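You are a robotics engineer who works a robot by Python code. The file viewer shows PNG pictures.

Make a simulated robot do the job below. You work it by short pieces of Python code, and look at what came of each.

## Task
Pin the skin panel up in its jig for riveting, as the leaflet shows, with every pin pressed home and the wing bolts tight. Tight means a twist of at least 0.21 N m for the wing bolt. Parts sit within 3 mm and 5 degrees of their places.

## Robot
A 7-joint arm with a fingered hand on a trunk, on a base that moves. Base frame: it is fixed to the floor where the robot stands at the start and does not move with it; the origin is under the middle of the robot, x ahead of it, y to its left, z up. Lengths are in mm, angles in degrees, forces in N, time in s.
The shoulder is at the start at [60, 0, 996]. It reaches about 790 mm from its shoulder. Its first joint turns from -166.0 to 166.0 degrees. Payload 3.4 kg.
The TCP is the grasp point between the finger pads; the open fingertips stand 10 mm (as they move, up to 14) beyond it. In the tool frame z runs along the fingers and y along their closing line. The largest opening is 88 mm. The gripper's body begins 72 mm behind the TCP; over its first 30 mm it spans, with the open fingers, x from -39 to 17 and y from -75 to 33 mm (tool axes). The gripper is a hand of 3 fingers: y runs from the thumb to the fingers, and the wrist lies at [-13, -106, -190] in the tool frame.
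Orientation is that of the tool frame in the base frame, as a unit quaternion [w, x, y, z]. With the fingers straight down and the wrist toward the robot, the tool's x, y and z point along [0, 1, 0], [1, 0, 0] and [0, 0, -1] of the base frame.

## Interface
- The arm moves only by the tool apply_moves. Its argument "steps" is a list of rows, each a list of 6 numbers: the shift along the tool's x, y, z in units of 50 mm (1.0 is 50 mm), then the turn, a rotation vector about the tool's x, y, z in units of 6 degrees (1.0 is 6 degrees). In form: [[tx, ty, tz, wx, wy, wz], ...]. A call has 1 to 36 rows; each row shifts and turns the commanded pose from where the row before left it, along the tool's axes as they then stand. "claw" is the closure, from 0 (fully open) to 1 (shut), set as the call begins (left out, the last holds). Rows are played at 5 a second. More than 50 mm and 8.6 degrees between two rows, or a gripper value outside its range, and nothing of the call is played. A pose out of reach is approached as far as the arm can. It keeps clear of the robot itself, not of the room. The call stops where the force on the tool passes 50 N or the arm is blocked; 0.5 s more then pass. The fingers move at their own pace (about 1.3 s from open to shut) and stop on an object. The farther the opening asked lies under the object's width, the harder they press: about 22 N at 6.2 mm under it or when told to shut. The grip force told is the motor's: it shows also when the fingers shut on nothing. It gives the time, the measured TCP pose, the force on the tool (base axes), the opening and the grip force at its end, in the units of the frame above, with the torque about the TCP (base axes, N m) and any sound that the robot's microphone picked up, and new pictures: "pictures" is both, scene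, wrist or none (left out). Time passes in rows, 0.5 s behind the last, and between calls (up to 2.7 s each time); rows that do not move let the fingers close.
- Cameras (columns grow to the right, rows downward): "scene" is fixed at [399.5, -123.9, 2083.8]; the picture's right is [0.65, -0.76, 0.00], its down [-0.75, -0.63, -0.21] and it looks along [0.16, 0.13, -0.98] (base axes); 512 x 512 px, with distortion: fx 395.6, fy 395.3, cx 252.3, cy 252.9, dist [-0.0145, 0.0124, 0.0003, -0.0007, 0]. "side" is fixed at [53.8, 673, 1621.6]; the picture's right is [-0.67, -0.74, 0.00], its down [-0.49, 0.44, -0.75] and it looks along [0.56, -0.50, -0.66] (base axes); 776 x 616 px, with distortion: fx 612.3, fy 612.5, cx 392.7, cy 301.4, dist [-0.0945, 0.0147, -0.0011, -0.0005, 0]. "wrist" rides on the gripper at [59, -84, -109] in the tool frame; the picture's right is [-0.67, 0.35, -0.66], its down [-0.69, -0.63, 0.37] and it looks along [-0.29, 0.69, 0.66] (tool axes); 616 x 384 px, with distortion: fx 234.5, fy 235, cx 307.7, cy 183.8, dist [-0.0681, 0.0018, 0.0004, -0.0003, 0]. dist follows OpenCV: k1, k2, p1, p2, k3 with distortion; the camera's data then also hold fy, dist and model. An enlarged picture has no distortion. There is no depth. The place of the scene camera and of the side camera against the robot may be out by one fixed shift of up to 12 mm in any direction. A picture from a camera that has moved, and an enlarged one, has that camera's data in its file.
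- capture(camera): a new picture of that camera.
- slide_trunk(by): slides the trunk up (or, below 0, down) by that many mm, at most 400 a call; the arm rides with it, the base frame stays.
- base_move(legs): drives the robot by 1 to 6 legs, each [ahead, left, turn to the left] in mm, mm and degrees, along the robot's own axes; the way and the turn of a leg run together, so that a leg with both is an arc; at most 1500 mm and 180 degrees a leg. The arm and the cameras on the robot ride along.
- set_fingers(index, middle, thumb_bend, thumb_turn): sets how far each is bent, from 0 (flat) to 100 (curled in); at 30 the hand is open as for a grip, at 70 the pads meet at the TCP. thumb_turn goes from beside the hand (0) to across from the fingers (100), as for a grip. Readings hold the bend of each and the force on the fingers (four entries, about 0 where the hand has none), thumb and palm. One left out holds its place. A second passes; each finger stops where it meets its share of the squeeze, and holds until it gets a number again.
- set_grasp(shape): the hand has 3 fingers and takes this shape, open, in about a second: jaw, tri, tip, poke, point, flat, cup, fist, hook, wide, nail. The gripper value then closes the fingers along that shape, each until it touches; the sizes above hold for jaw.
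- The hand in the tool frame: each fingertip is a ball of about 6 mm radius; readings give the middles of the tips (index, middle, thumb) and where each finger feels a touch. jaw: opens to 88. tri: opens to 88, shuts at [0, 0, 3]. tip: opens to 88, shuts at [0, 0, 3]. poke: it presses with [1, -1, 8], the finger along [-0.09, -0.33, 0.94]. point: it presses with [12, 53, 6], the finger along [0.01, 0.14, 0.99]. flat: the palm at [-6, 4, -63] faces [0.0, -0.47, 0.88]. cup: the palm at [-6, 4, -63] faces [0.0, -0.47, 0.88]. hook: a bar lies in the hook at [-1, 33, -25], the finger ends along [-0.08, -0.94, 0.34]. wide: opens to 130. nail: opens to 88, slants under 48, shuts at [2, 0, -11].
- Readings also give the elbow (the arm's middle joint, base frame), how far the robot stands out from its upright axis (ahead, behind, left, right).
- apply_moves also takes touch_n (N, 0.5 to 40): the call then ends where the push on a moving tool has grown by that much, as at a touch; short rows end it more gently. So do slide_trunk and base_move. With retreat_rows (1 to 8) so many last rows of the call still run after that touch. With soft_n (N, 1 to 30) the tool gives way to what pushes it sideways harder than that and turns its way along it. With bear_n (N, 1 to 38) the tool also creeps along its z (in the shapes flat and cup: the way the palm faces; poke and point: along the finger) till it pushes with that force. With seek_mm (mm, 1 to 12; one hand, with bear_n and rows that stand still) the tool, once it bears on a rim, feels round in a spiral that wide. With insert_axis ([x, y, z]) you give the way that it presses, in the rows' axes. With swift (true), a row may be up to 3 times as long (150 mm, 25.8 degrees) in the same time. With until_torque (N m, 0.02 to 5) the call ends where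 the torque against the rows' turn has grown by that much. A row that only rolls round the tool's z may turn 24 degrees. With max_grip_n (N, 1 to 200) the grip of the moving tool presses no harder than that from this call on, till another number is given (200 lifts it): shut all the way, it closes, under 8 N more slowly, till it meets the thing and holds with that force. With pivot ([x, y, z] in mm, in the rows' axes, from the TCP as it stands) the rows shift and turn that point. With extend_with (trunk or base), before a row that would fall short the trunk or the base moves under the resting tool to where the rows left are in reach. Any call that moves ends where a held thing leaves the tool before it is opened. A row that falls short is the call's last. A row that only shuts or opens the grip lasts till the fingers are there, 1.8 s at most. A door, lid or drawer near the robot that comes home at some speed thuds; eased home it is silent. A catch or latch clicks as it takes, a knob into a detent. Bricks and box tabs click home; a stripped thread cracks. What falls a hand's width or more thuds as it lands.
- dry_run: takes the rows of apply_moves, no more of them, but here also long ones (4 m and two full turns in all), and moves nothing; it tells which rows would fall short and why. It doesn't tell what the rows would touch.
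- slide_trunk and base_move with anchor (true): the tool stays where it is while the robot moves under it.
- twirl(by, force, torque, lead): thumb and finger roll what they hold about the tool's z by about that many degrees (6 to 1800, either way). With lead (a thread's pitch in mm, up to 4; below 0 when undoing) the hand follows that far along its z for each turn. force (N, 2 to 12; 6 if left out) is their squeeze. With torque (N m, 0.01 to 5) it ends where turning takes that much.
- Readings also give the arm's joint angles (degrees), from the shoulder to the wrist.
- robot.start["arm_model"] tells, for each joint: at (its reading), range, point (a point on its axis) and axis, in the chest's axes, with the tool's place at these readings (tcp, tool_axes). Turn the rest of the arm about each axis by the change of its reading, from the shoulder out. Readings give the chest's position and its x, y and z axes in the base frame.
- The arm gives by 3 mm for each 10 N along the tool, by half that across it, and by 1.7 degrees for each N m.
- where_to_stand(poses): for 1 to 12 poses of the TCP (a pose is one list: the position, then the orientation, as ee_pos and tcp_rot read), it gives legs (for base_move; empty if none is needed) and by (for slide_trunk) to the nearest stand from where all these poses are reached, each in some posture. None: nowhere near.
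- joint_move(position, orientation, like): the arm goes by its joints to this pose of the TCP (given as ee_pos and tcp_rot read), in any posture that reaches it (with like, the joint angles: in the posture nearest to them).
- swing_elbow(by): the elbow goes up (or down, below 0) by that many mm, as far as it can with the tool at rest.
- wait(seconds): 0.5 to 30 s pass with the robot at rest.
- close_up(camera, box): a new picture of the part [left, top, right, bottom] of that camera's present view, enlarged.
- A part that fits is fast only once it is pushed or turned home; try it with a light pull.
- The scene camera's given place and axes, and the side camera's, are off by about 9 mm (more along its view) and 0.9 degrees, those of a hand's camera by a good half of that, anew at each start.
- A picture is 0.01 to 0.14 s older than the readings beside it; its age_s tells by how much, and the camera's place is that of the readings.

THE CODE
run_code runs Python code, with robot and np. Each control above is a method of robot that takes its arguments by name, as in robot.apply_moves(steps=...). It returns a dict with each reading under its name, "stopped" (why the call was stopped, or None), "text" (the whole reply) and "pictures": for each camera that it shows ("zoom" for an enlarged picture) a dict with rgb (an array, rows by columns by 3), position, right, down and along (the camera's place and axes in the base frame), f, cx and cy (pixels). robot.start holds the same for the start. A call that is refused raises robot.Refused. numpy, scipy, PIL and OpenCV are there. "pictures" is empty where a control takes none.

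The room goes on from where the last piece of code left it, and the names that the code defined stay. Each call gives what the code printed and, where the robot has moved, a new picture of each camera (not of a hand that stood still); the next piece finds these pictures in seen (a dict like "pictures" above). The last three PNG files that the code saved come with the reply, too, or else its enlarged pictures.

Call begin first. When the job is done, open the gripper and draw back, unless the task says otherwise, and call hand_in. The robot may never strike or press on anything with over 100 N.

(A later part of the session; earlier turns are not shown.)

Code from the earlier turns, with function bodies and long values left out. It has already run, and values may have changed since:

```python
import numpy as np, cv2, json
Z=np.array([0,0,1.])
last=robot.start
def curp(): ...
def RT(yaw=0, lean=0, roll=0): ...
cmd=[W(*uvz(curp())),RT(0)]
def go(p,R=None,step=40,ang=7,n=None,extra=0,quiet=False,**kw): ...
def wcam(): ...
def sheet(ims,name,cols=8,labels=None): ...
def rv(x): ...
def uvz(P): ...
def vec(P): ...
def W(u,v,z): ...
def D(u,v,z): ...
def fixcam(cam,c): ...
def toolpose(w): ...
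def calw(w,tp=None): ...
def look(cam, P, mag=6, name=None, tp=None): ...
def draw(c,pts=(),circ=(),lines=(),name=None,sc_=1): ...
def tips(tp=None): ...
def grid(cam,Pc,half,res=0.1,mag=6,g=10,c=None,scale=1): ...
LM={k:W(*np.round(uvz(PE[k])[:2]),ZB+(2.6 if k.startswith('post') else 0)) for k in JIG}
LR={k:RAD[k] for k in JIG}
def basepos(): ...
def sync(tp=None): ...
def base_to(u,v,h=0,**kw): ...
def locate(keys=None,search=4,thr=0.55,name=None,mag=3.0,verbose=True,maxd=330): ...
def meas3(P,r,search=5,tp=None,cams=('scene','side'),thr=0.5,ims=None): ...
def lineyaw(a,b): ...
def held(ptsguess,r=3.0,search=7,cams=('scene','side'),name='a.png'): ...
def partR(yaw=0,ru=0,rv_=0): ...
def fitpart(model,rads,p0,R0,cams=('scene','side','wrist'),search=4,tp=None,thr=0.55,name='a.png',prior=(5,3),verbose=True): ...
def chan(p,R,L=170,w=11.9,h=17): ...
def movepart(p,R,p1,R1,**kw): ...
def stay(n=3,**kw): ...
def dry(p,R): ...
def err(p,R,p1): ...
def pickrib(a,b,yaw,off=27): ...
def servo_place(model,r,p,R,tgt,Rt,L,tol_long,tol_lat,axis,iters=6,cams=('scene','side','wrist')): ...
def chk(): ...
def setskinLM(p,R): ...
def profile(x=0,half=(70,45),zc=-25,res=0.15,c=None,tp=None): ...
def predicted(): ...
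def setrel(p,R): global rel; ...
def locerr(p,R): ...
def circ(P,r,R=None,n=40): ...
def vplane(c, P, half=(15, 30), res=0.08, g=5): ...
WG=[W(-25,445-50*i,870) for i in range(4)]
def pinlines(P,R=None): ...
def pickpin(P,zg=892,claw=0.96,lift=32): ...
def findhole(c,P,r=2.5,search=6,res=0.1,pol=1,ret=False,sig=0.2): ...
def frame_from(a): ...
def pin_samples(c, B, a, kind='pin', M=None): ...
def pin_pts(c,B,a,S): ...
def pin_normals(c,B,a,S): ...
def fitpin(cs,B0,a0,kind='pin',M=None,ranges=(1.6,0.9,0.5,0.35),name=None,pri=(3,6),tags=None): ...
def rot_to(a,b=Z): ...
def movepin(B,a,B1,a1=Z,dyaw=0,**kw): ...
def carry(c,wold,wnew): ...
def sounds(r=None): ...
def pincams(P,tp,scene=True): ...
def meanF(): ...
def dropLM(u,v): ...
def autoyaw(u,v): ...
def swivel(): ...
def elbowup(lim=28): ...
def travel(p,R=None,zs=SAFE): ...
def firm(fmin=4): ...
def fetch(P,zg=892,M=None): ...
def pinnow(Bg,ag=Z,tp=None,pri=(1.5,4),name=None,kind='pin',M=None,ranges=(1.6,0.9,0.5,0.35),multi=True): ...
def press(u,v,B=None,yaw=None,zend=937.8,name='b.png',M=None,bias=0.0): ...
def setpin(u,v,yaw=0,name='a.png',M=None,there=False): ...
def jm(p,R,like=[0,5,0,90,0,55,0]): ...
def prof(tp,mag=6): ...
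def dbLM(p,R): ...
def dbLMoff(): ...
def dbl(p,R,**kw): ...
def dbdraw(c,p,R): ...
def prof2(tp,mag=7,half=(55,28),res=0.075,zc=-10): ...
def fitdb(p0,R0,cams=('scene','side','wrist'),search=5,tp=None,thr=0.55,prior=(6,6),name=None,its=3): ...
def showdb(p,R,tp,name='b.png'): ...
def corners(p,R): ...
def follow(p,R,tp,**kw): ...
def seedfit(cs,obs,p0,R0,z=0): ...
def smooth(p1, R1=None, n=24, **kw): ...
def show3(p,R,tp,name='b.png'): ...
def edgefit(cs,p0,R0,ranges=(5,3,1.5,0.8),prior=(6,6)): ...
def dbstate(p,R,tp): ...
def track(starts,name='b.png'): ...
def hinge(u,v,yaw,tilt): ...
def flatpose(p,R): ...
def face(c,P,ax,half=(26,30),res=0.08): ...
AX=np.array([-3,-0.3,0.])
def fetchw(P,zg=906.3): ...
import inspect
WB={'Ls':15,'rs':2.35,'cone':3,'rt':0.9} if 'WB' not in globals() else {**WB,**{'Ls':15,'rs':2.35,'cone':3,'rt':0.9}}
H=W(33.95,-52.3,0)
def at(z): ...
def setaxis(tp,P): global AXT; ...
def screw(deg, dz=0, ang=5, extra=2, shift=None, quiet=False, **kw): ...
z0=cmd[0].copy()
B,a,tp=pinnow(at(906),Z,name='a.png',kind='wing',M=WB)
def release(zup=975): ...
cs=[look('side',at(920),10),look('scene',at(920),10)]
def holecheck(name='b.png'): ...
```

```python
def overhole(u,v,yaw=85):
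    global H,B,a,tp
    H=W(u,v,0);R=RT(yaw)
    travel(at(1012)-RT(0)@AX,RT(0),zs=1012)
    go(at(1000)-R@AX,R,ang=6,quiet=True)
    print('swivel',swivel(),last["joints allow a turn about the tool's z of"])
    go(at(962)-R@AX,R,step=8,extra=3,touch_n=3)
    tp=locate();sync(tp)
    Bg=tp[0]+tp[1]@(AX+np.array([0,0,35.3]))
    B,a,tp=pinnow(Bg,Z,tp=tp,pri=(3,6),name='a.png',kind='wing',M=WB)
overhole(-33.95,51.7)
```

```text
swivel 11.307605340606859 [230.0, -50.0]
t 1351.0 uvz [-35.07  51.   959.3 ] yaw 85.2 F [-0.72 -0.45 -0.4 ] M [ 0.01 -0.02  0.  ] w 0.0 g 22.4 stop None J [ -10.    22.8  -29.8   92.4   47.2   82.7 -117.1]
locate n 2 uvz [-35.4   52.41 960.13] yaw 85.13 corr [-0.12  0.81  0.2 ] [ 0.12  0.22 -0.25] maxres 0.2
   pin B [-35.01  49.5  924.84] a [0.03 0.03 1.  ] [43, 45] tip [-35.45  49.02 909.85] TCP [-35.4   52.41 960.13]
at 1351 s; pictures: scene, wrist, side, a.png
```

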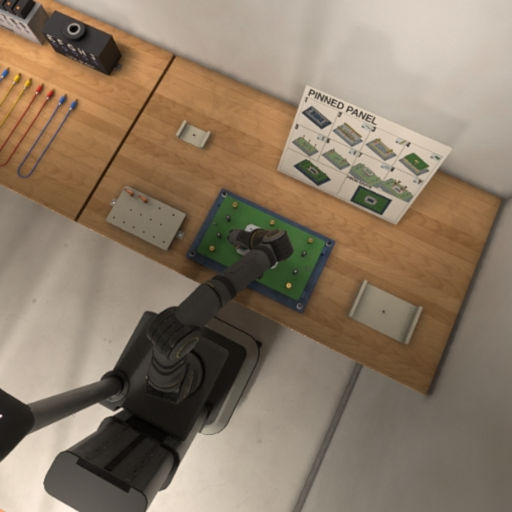

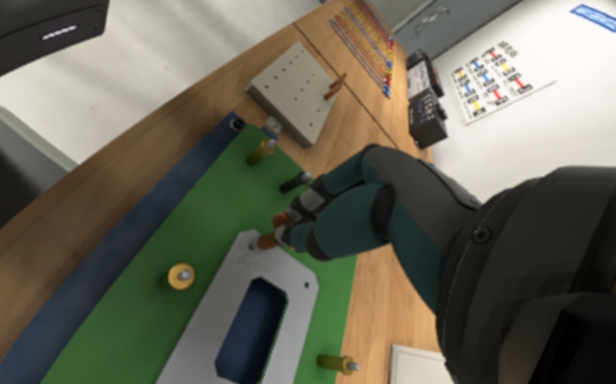

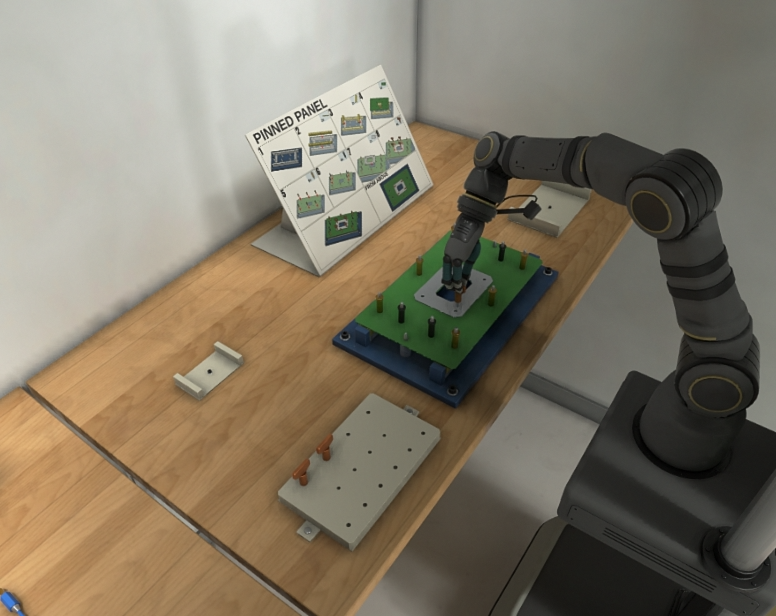

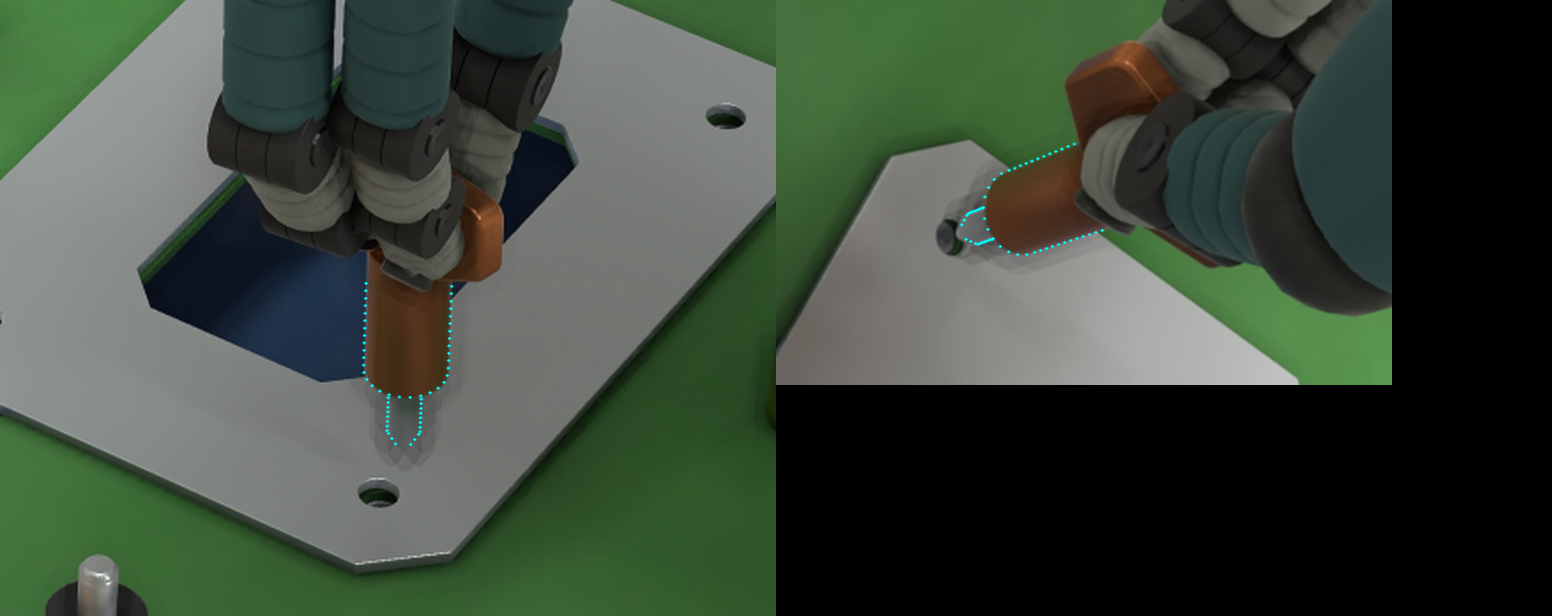

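```python
def alignw():
    global B,a,tp
    movepin(B,a,at(922),step=3,ang=1.5,extra=3,quiet=True)
    B,a,tp=pinnow(at(922),Z,kind='wing',M=WB)
    movepin(B,a,at(919),step=1.5,ang=1.5,extra=3,touch_n=2.5,quiet=True)
    B,a,tp=pinnow(at(919),Z,name='a.png',kind='wing',M=WB)
    for it in range(3):
        e=at(0)-(B-15*a);e[2]=0
        if np.linalg.norm(e)<0.7: break
        go(cmd[0]+0.7*e,n=2,extra=2,quiet=True)
        B,a,tp=pinnow(B+0.7*e,a,name='a.png',kind='wing',M=WB)
alignw()
```

```text
pin B [-31.92  51.93 921.96] a [-0.01  0.02  1.  ] [44, 42] tip [-31.83  51.63 906.96] TCP [-35.14  54.03 957.16]
   pin B [-34.99  51.72 920.27] a [ 0.01 -0.    1.  ] [48, 42] tip [-35.08  51.78 905.28] TCP [-37.84  52.89 955.43]
   pin B [-33.49  51.49 919.78] a [0.02 0.02 1.  ] [50, 46] tip [-33.86  51.11 904.79] TCP [-36.58  52.92 955.1 ]
at 1355 s; pictures: scene, wrist, side, a.png
```

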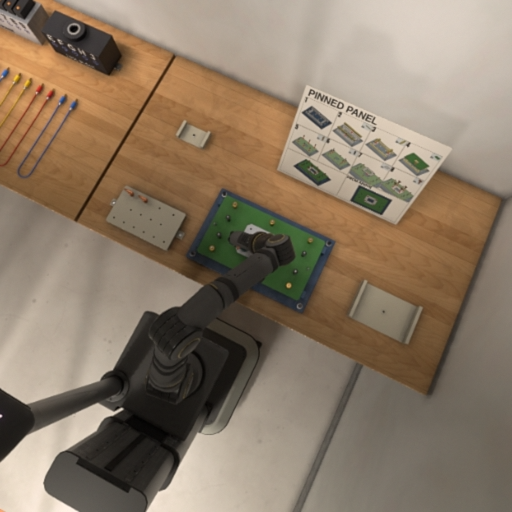

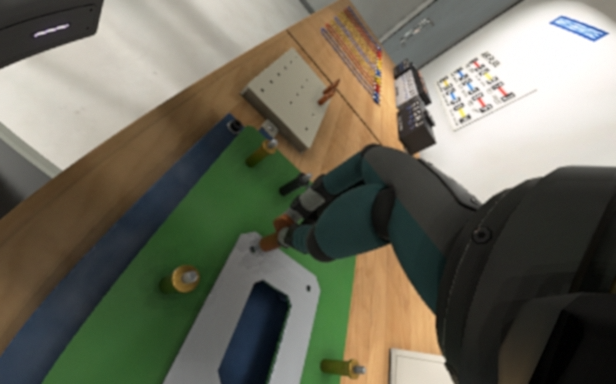

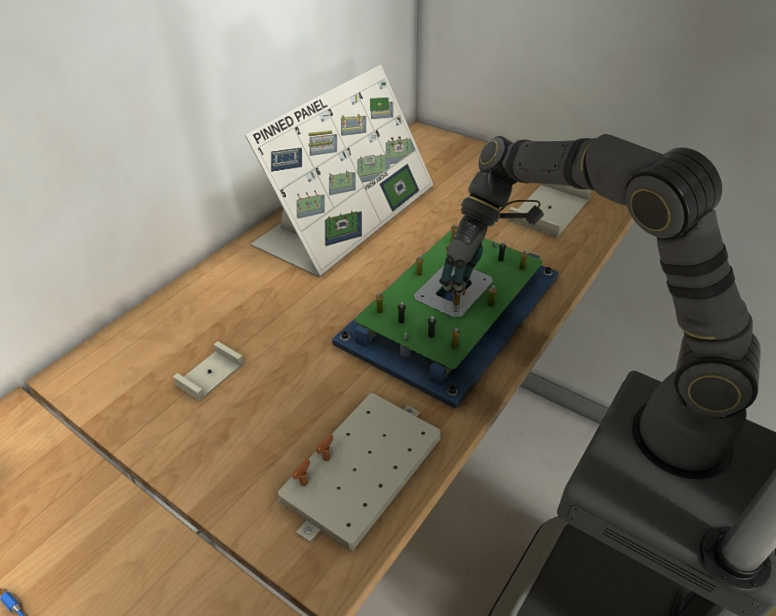

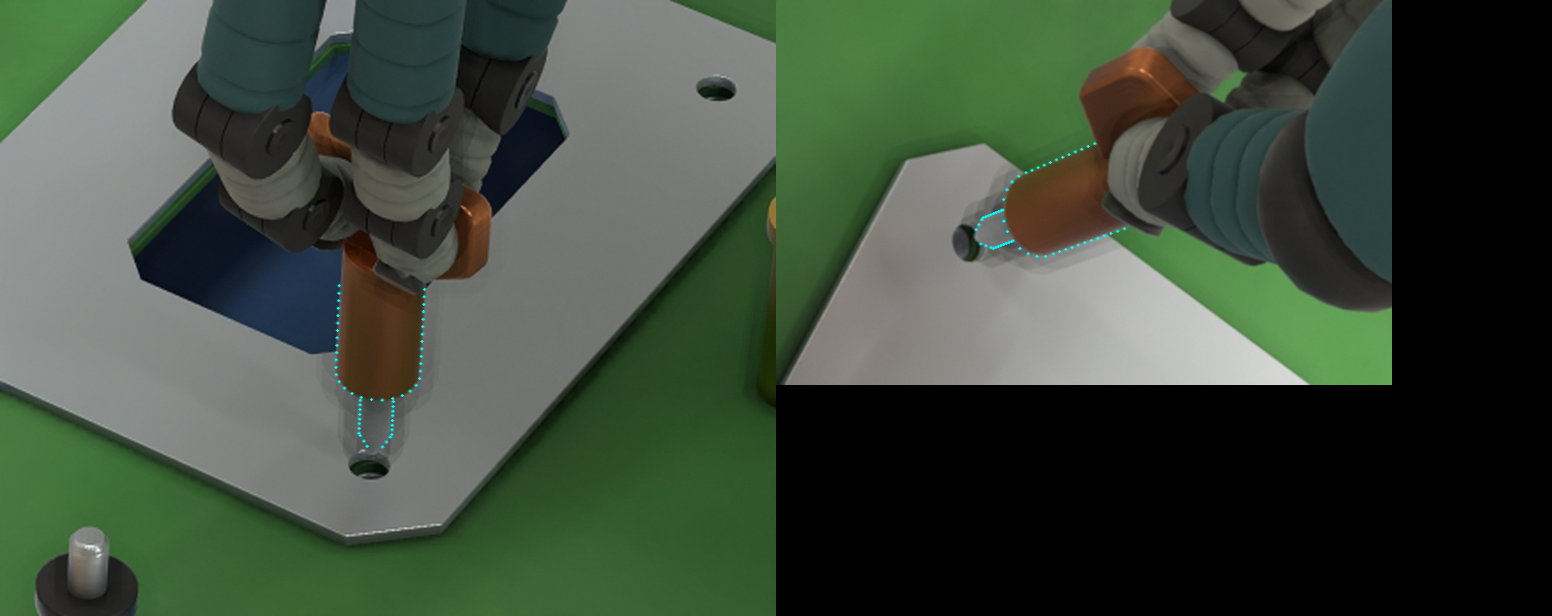

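```python
def insertw(key):
    global B,a,tp
    e=at(0)-(B-15*a);e[2]=0
    off=tp[0][2]-B[2]
    r=go(cmd[0]+0.6*e+D(0,0,912-B[2]),step=1.0,touch_n=3,extra=2)
    if r['stopped']: print('touch early');
    LM.pop(key,None)
    if not r['stopped']:
        r=go(cmd[0]+D(0,0,-9),step=0.8,touch_n=3,extra=2)
    stay(3,quiet=True);print(meanF(),sounds())
    tp=locate(verbose=False) if LM else toolpose(wcam())
    B,a,tp=pinnow(at(tp[0][2]-off),Z,tp=tp,name='a.png',kind='wing',M=WB)
    print(last['fingertips'],last['finger forces'],last.get('touch'))
insertw('db1')
```

```text
t 1356.8 uvz [-36.92  53.18 947.3 ] yaw 85.2 F [ 0.19  0.37 -0.3 ] M [-0.03 -0.    0.  ] w 0.0 g 22.0 stop None J [  -8.    23.6  -28.9   94.9   50.6   82.  -121.3]
t 1359.6 uvz [-38.23  53.28 942.6 ] yaw 85.2 F [-2.39 -2.31  0.7 ] M [ 0.02 -0.   -0.02] w 0.0 g 22.3 stop stopped in row 12: the force on the tool changed by as much as was asked; the commanded pose now lies on the row's line, as far along as the tool got J [  -7.9   24.   -28.7   95.6   50.8   81.2 -122. ]
[-2.16 -2.2   1.18] []
   pin B [-33.93  51.84 906.18] a [-0.02  0.    1.  ] [26, 33] tip [-33.69  51.8  891.18] TCP [-37.75  52.78 941.52]
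[[4.6, 5.3, 2.1], [-10.7, 4.7, 3.2], [-1.0, -6.9, 2.5]] [12.6, 6.9, 0.0, 0.1, 22.3, 0.0] [[5.4, 2.2, 3.2], [-10.8, 1.3, 3.9], [-1.2, -3.6, 2.7]]
at 1360 s; pictures: scene, wrist, side, a.png
```

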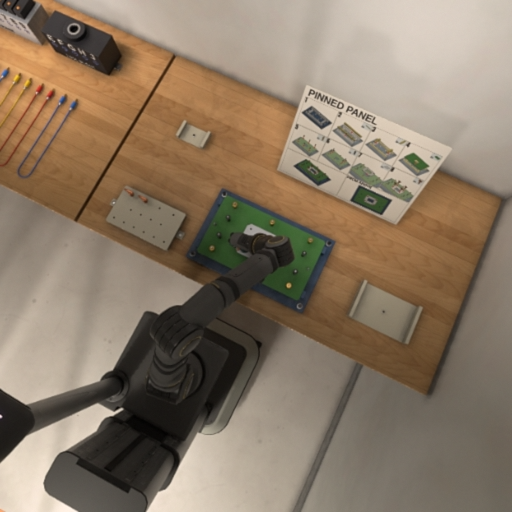

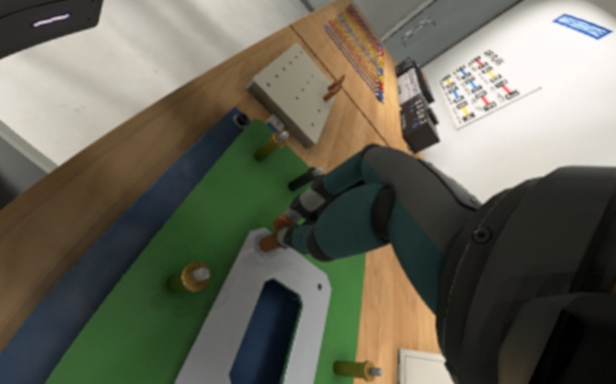

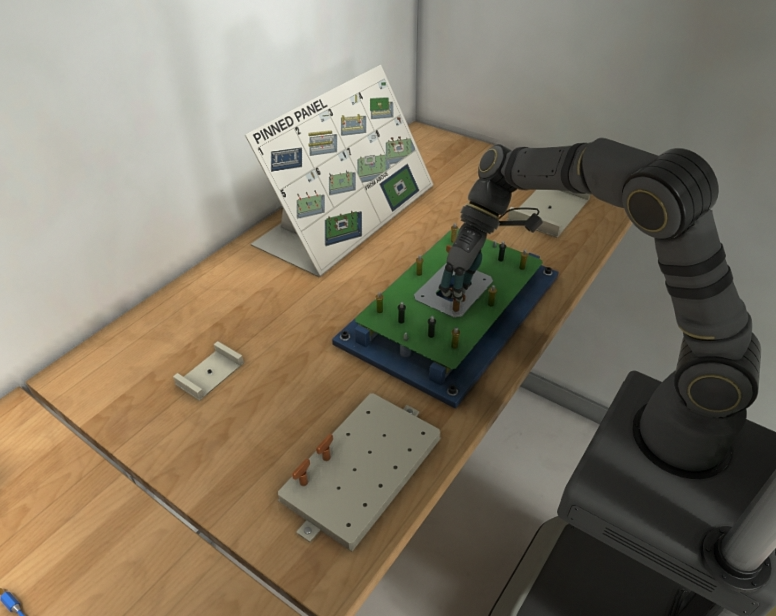

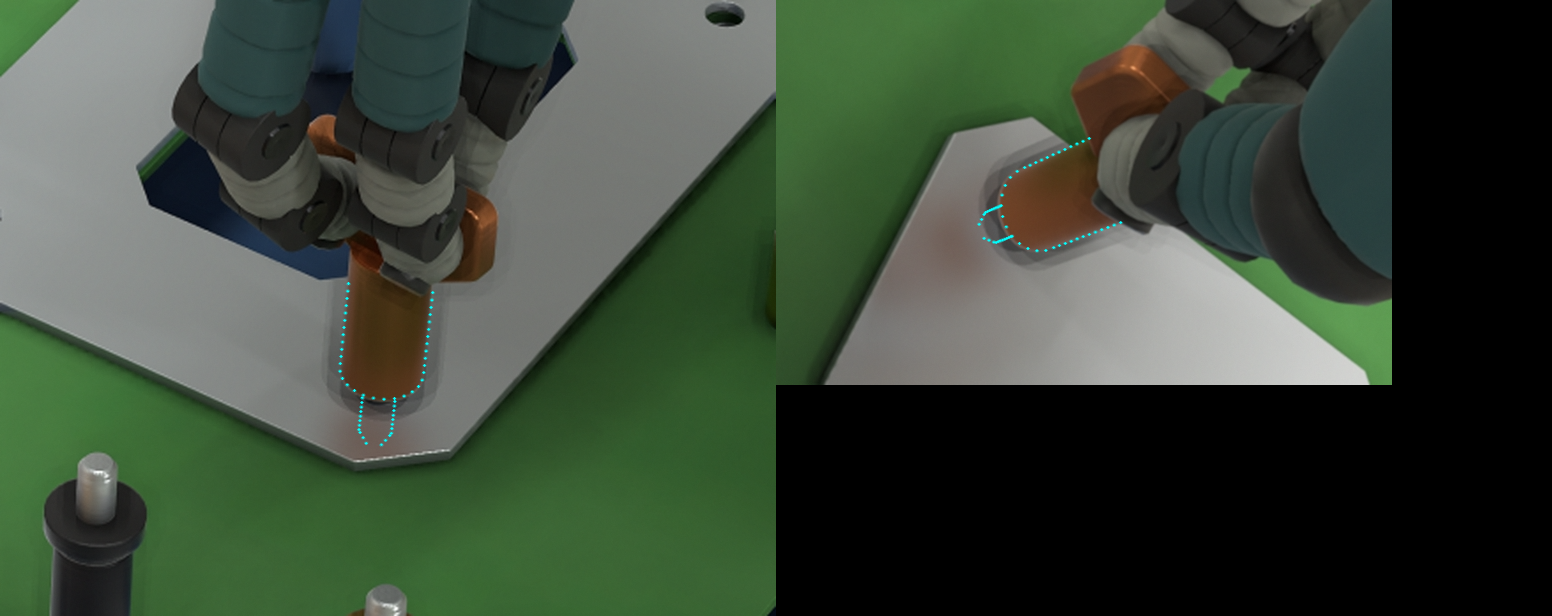

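```python
def relief(gain=0.25):
    f=meanF();return D(np.clip(gain*f[0],-1,1),np.clip(gain*f[1],-1,1),0)
def startw():
    global B,a,tp
    setaxis(tp,at(tp[0][2]))
    go(cmd[0]+D(0,0,-1.0)+relief(),n=2,extra=3,quiet=True);print(meanF())
    for i in range(4):
        r=screw(45,-0.35,ang=3,extra=3,until_torque=0.15,shift=relief())
        if r['stopped']: return
    z0=cmd[0].copy()
    for dz in (1.5,3,4):
        go(z0+D(0,0,dz),n=2,extra=4,quiet=True);print('pull',dz,meanF(),uvz(curp()))
        if meanF()[2]<-3: break
    go(z0+D(0,0,0.8),n=2,extra=2,quiet=True)
    B,a,tp=pinnow(at(905.5),Z,tp=toolpose(wcam()),name='a.png',kind='wing',M=WB)
startw()
```

```text
axis in tool [-3.88 -0.76  0.01]
[-0.07 -1.62  2.19]
t 1365.1 uvz [-36.29  54.98 940.7 ] yaw 39.7 F [-2.74  1.88 -0.4 ] M [-0.    0.03  0.  ] w 0.0 g 22.4 stop None J [-16.3   4.4 -30.5 119.2  53.5  43.  -90.2]
   meanF [-2.4   0.79  0.02] [] ff [12.4, 8.7, 0.1, 0.1, 22.6, 0.0]
t 1368.8 uvz [-33.91  54.63 941.  ] yaw -5.1 F [-1.77 -1.84  0.  ] M [-0.03 -0.    0.04] w 0.0 g 21.8 stop None J [ -7.7  -4.4  -6.  128.5 -18.9  16.5  22.4]
   meanF [-1.83 -1.05  0.14] [] ff [11.8, 8.7, 0.0, 0.0, 22.4, 0.0]
t 1372.5 uvz [-31.25  53.29 941.  ] yaw -50.3 F [-0.03 -1.43  0.5 ] M [-0.04  0.01  0.07] w 0.0 g 21.8 stop None J [ -8.3   5.4   7.1 117.5 -50.9  51.1  96.4]
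   meanF [-0.92 -0.53  0.56] [] ff [14.0, 7.5, 0.0, 0.0, 20.7, 0.0]
t 1376.3 uvz [-31.14  51.1  939.6 ] yaw -95.3 F [3.18 1.31 0.2 ] M [ 0.    0.   -0.01] w 0.0 g 21.7 stop None J [-12.5  23.    4.7  93.7 -38.7  83.5 123.7]
   meanF [2.08 1.69 0.6 ] [] ff [12.8, 7.2, 0.0, 0.0, 22.6, 0.0]
pull 1.5 [ 1.98  1.67 -2.46] [-31.07  50.98 939.9 ]
pull 3 [ 2.14  1.65 -5.37] [-31.07  50.98 940.1 ]
   pin B [-34.04  52.57 905.68] a [-0.02 -0.01  1.  ] [21, 28] tip [-33.74  52.72 890.68] TCP [-31.39  51.51 940.39]
at 1380 s; pictures: scene, wrist, side, a.png
```

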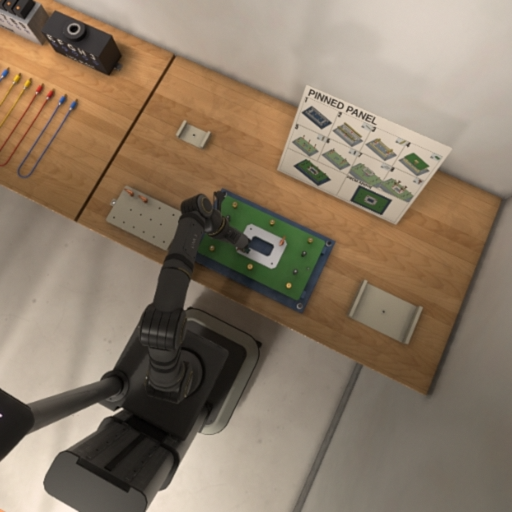

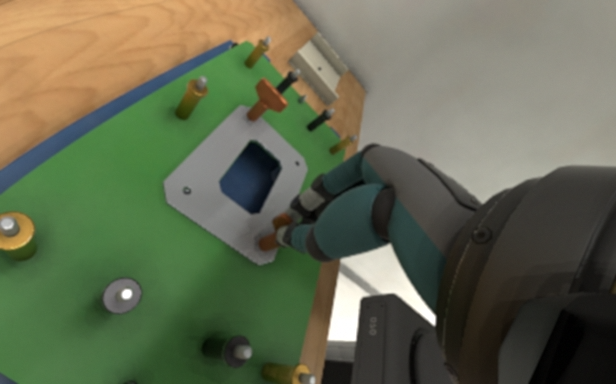

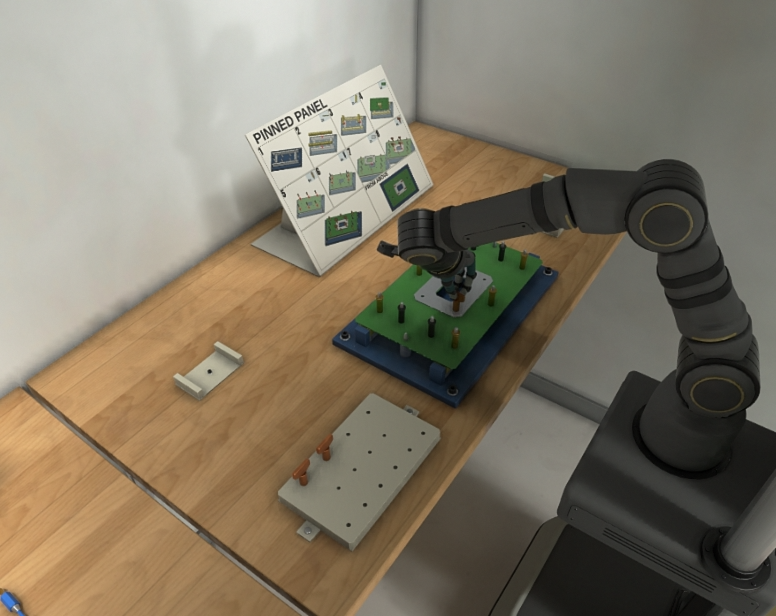

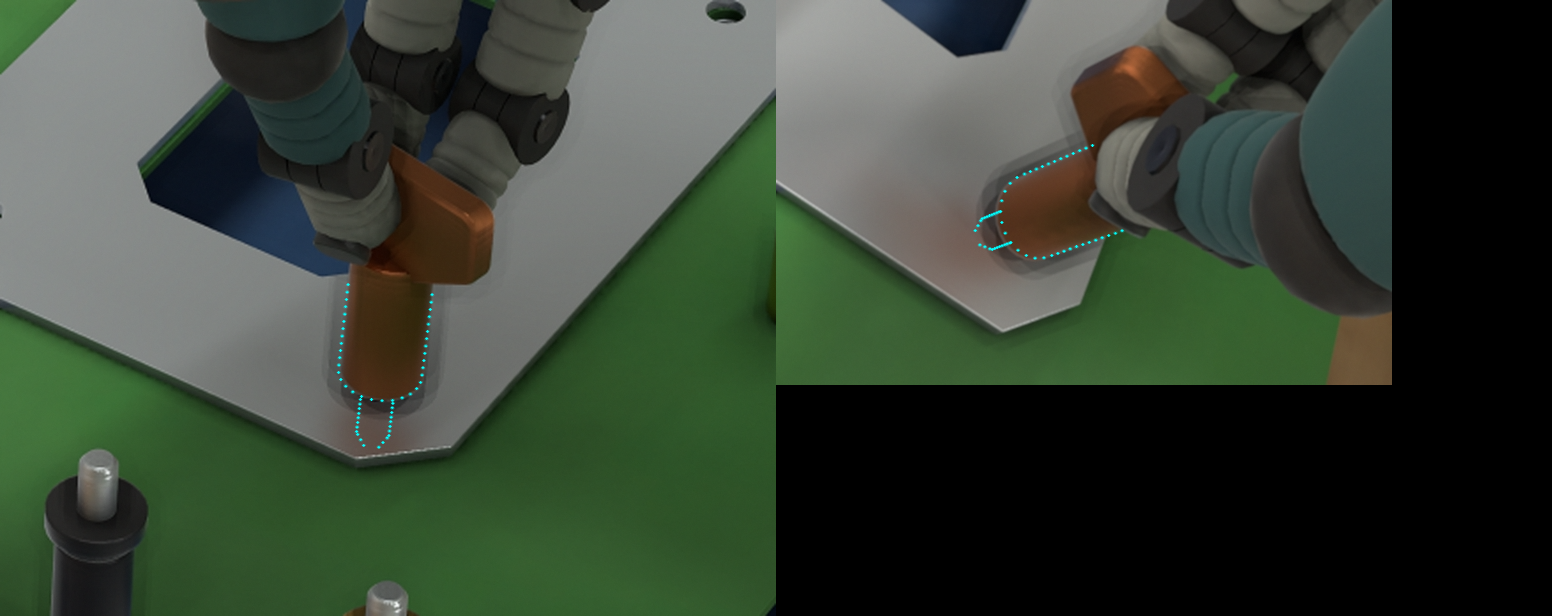

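```python
release()
go(np.array([cmd[0][0],cmd[0][1],1000]),RT(0),ang=6,extra=1)
print(swivel())
fetchw(WG[1])
holecheck()
```

```text
t 1387.4 uvz [ -30.04   50.54 1003.  ] yaw -0.4 F [-0.27  0.17  0.5 ] M [ 0.02 -0.01 -0.01] w 18.4 g 0.0 stop None J [-10.   -7.3 -10.9 118.   -1.7  31.9  -0.1]
-1.6146172421021756
   rack fit [ 0.62 -0.7  -1.48] [30, 20] TCP [-21.68 398.44 931.47]
t 1398.7 uvz [-23.58 397.86 906.1 ] yaw 0.0 F [-0.46  0.21 -0.1 ] M [-0.01 -0.04  0.01] w 6.1 g 21.7 stop None J [-39.   32.1  11.1  86.2 -48.   45.1  76.7]
    [[6.8, 5.6, 1.5], [-9.8, 9.1, 2.7], [-0.8, -5.7, 0.0]] [11.2, 6.0, 0.0, 0.1, 17.0, 0.0] [[5.2, 3.7, 1.6], [-10.5, 6.8, 2.2], [0.7, -1.3, 0.9]]
   lifted [[4.8, 6.9, 1.8], [-10.1, 7.2, 2.2], [1.4, -5.2, 1.1]] [13.2, 4.7, 0.0, 0.1, 17.7, 0.1] 5.4
db0 [ 34.57  51.51 901.66] d [-0.1  0.2  0. ] 0.94
db3 [-33.72 -52.32 901.92] d [-0.05  0.15  0.  ] 0.98
at 1401 s; pictures: scene, wrist, side, c.png, b.png
```

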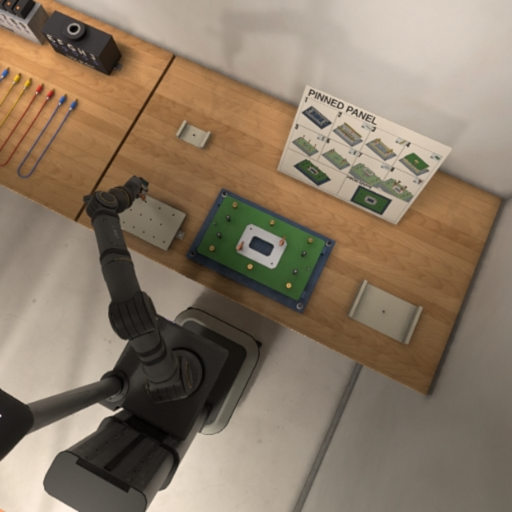

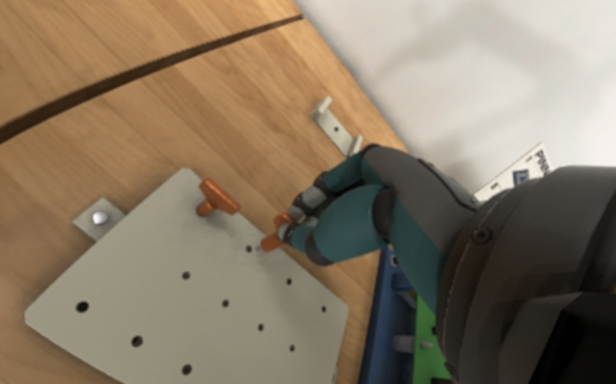

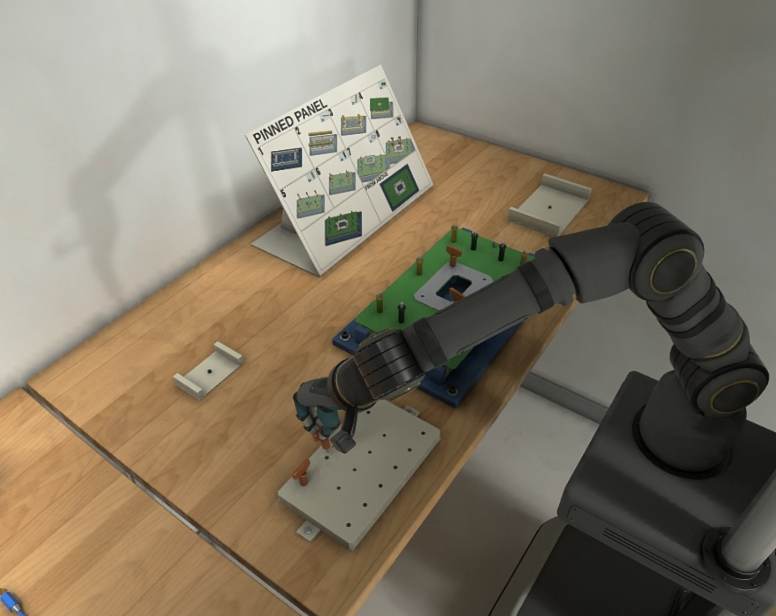

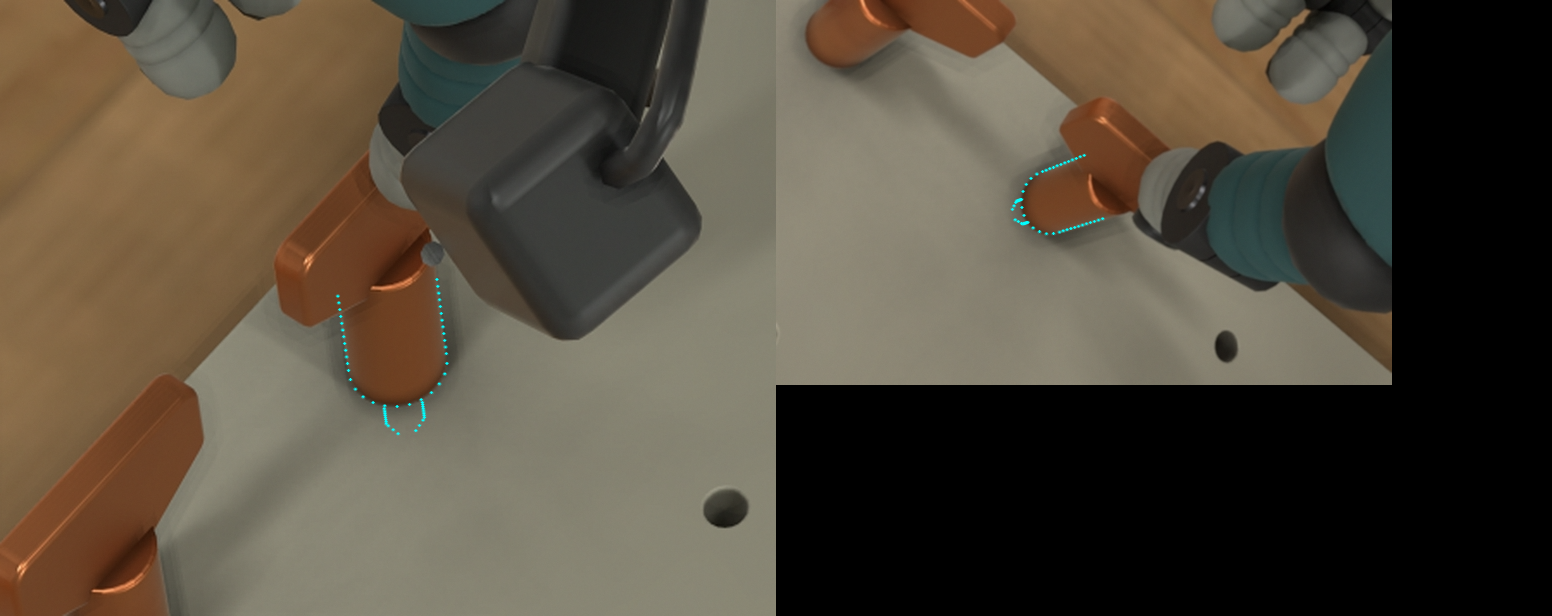

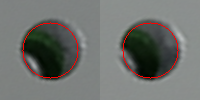

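```python
tp=toolpose(wcam())
Bg=tp[0]+tp[1]@(AX+np.array([0,0,35.3]))
B,a,tp=pinnow(Bg,Z,tp=tp,pri=(3,8),name='a.png',kind='wing',M=WB)
```

```text
pin B [-26.63 394.65 899.95] a [-0.12  0.14  0.98] [22, 26] tip [-24.88 392.49 885.21] TCP [-23.64 398.25 932.76]
at 1401 s; pictures: a.png
```

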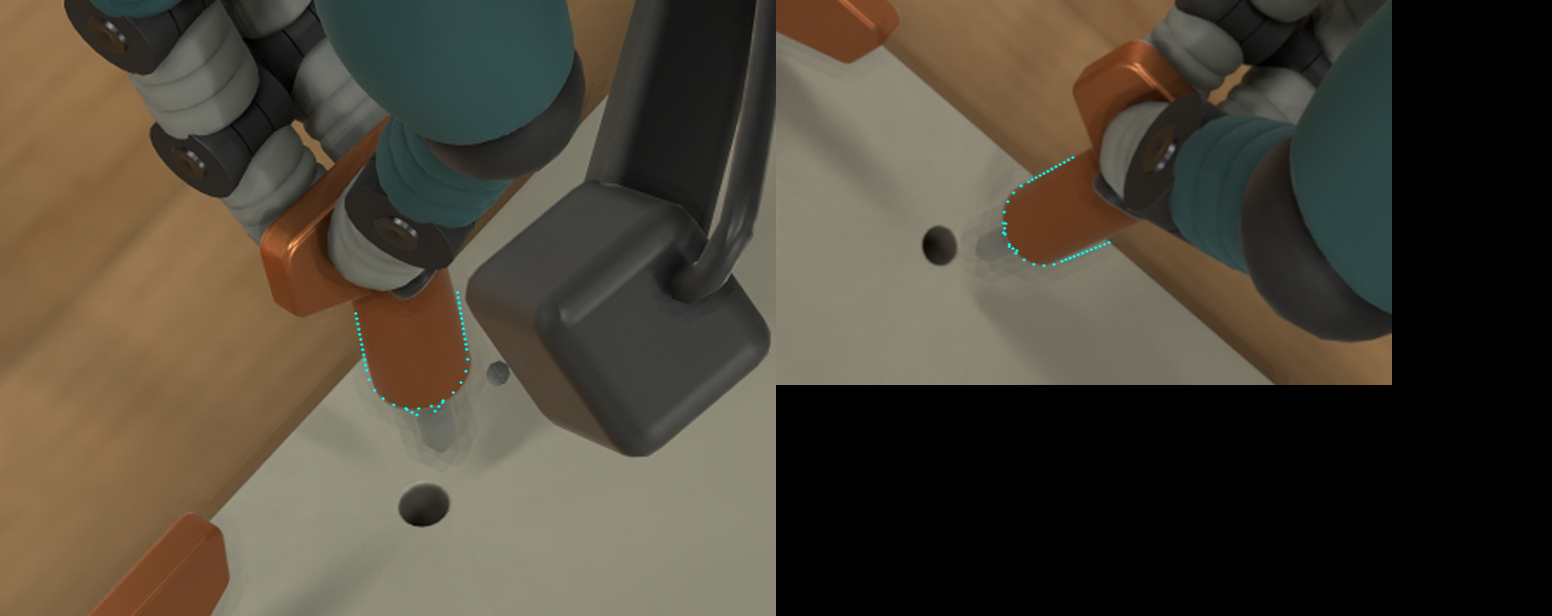

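```python
overhole(34.0,51.65)
print(last['fingertips'],last['finger forces'])
```

```text
swivel -9.12284076872656 [210.0, -30.0]
t 1412.0 uvz [ 32.37  52.11 960.2 ] yaw 85.2 F [-0.48 -0.3  -1.1 ] M [ 0.01 -0.    0.03] w 5.9 g 22.1 stop None J [  22.    36.8   15.5   69.2   28.5   80.  -100.7]
locate n 2 uvz [ 32.6   52.62 959.98] yaw 85.06 corr [ 0.25 -0.36 -0.2 ] [ 0.   -0.1  -0.89] maxres 0.3
   pin B [ 36.78  49.44 925.07] a [-0.01  0.11  0.99] [50, 47] tip [ 37.    47.81 910.16] TCP [ 32.6   52.62 959.98]
[[4.8, 6.9, 1.8], [-10.2, 8.5, 2.1], [0.3, -4.1, 1.4]] [12.3, 4.8, 0.0, 0.0, 17.1, 0.0]
at 1412 s; pictures: scene, wrist, side, a.png
```

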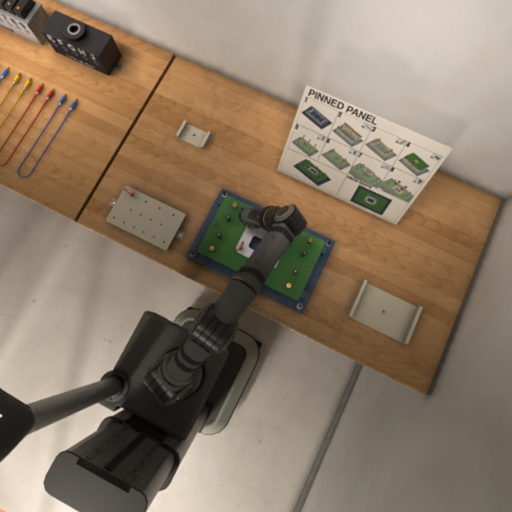

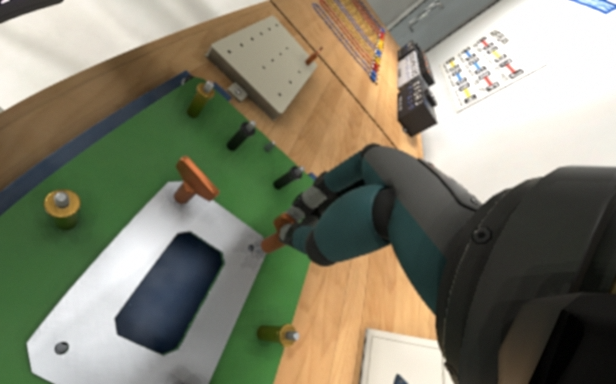

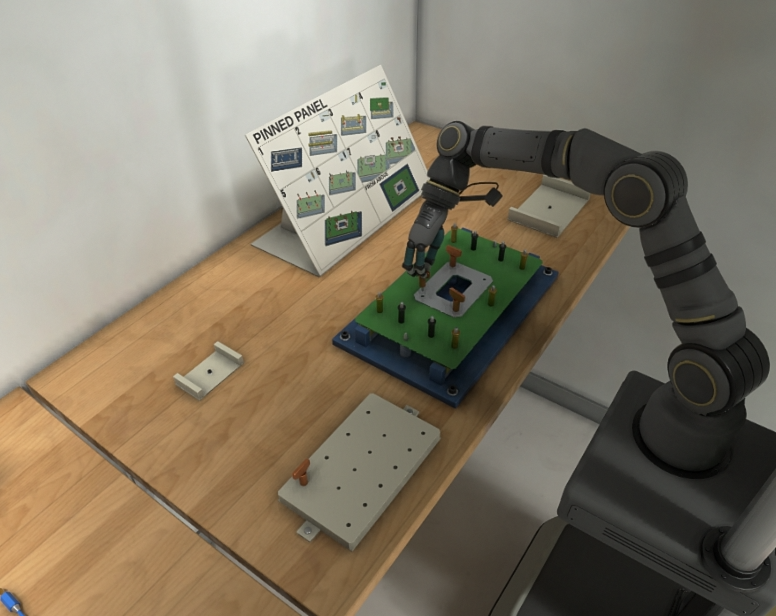

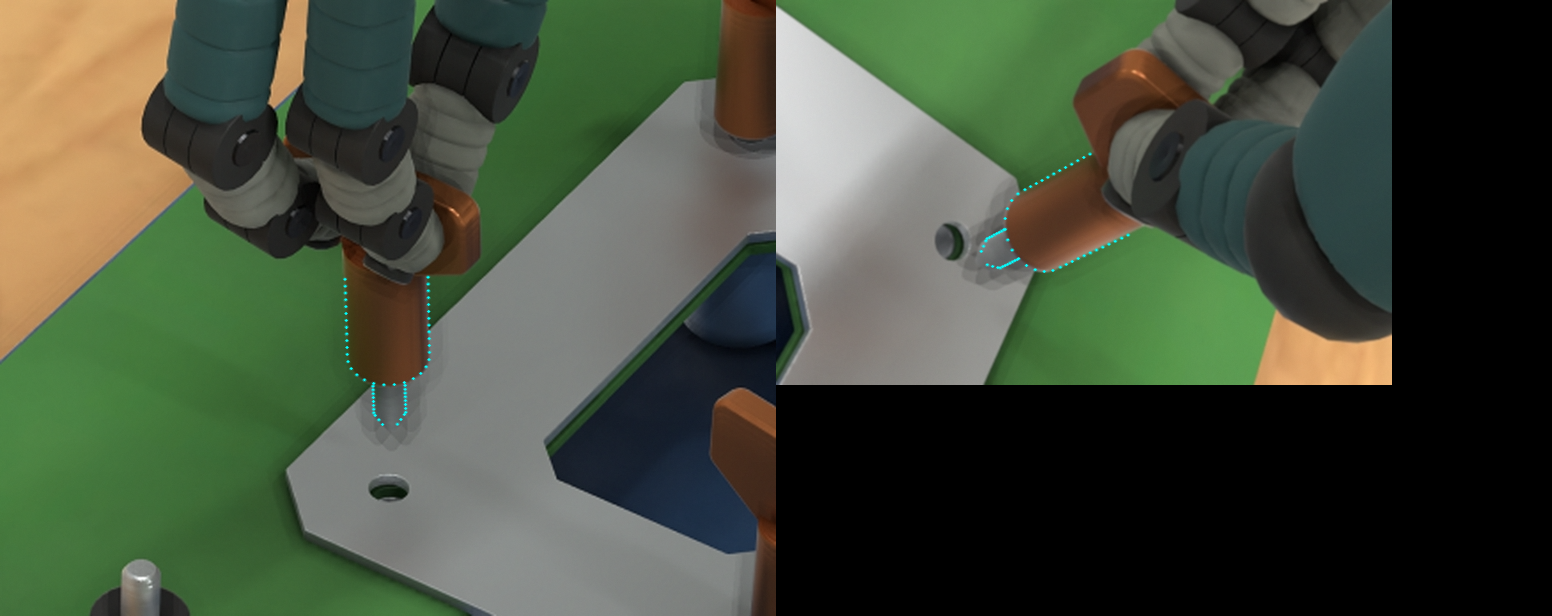

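```python
alignw()
```

```text
pin B [ 33.73  51.68 921.2 ] a [0.01 0.02 1.  ] [35, 43] tip [ 33.63  51.44 906.21] TCP [ 30.06  51.24 956.42]
   pin B [ 34.51  51.78 919.42] a [ 0.01 -0.    1.  ] [42, 46] tip [ 34.39  51.82 904.42] TCP [ 30.93  50.56 954.61]
at 1415 s; pictures: scene, wrist, side, a.png
```

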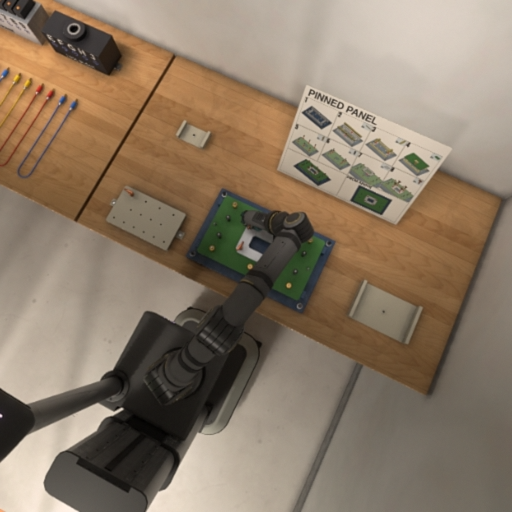

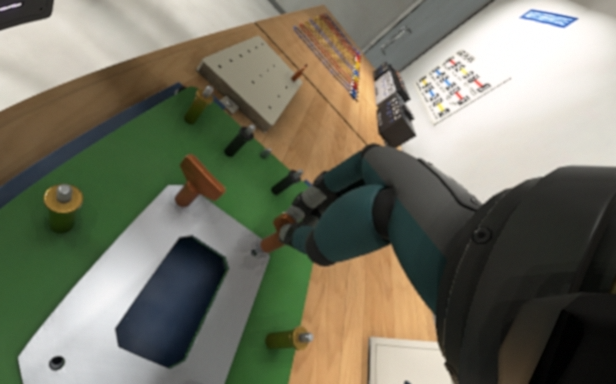

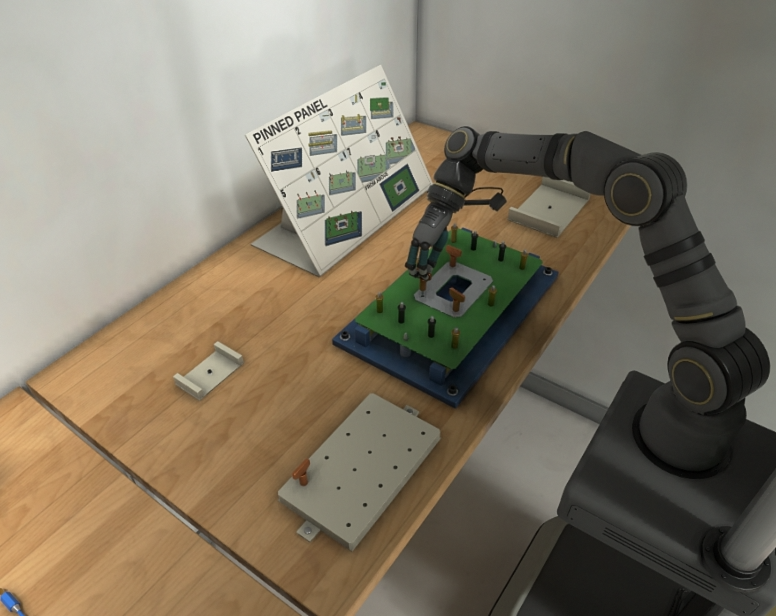

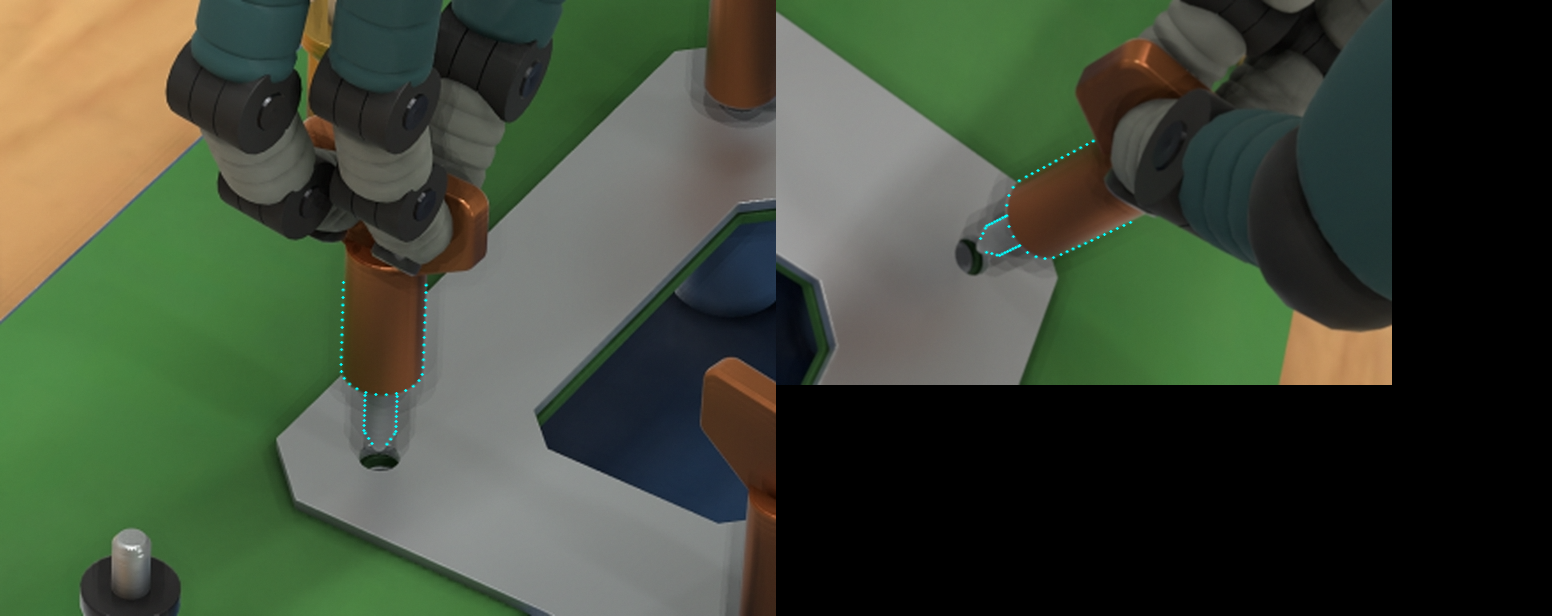

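```python
insertw('db0')
```

```text
t 1417.1 uvz [ 30.49  49.78 948.  ] yaw 85.0 F [-0.88  0.62 -0.2 ] M [-0.01  0.    0.01] w 6.1 g 22.1 stop None J [  25.9   39.6   17.3   70.3   33.4   80.7 -104.9]
t 1419.5 uvz [ 31.39  49.67 941.1 ] yaw 85.0 F [ 4.53  0.48 -0.7 ] M [-0.07  0.02  0.  ] w 5.9 g 21.8 stop stopped in row 10: the force on the tool changed by as much as was asked; the commanded pose now lies on the row's line, as far along as the tool got J [  25.9   39.8   17.3   71.    33.4   79.9 -105.5]
[ 3.37  0.13 -1.  ] []
   pin B [ 34.18  52.15 906.14] a [-0.01 -0.03  1.  ] [26, 33] tip [ 34.4   52.61 891.15] TCP [ 31.11  50.9  941.32]
[[6.4, 7.3, 2.0], [-8.9, 8.2, 2.0], [0.9, -5.1, 1.3]] [13.2, 4.2, 0.1, 0.0, 17.0, 0.0] [[5.4, 4.2, 1.8], [-8.9, 4.8, 1.4], [1.0, -0.8, 1.0]]
at 1420 s; pictures: scene, wrist, side, a.png
```

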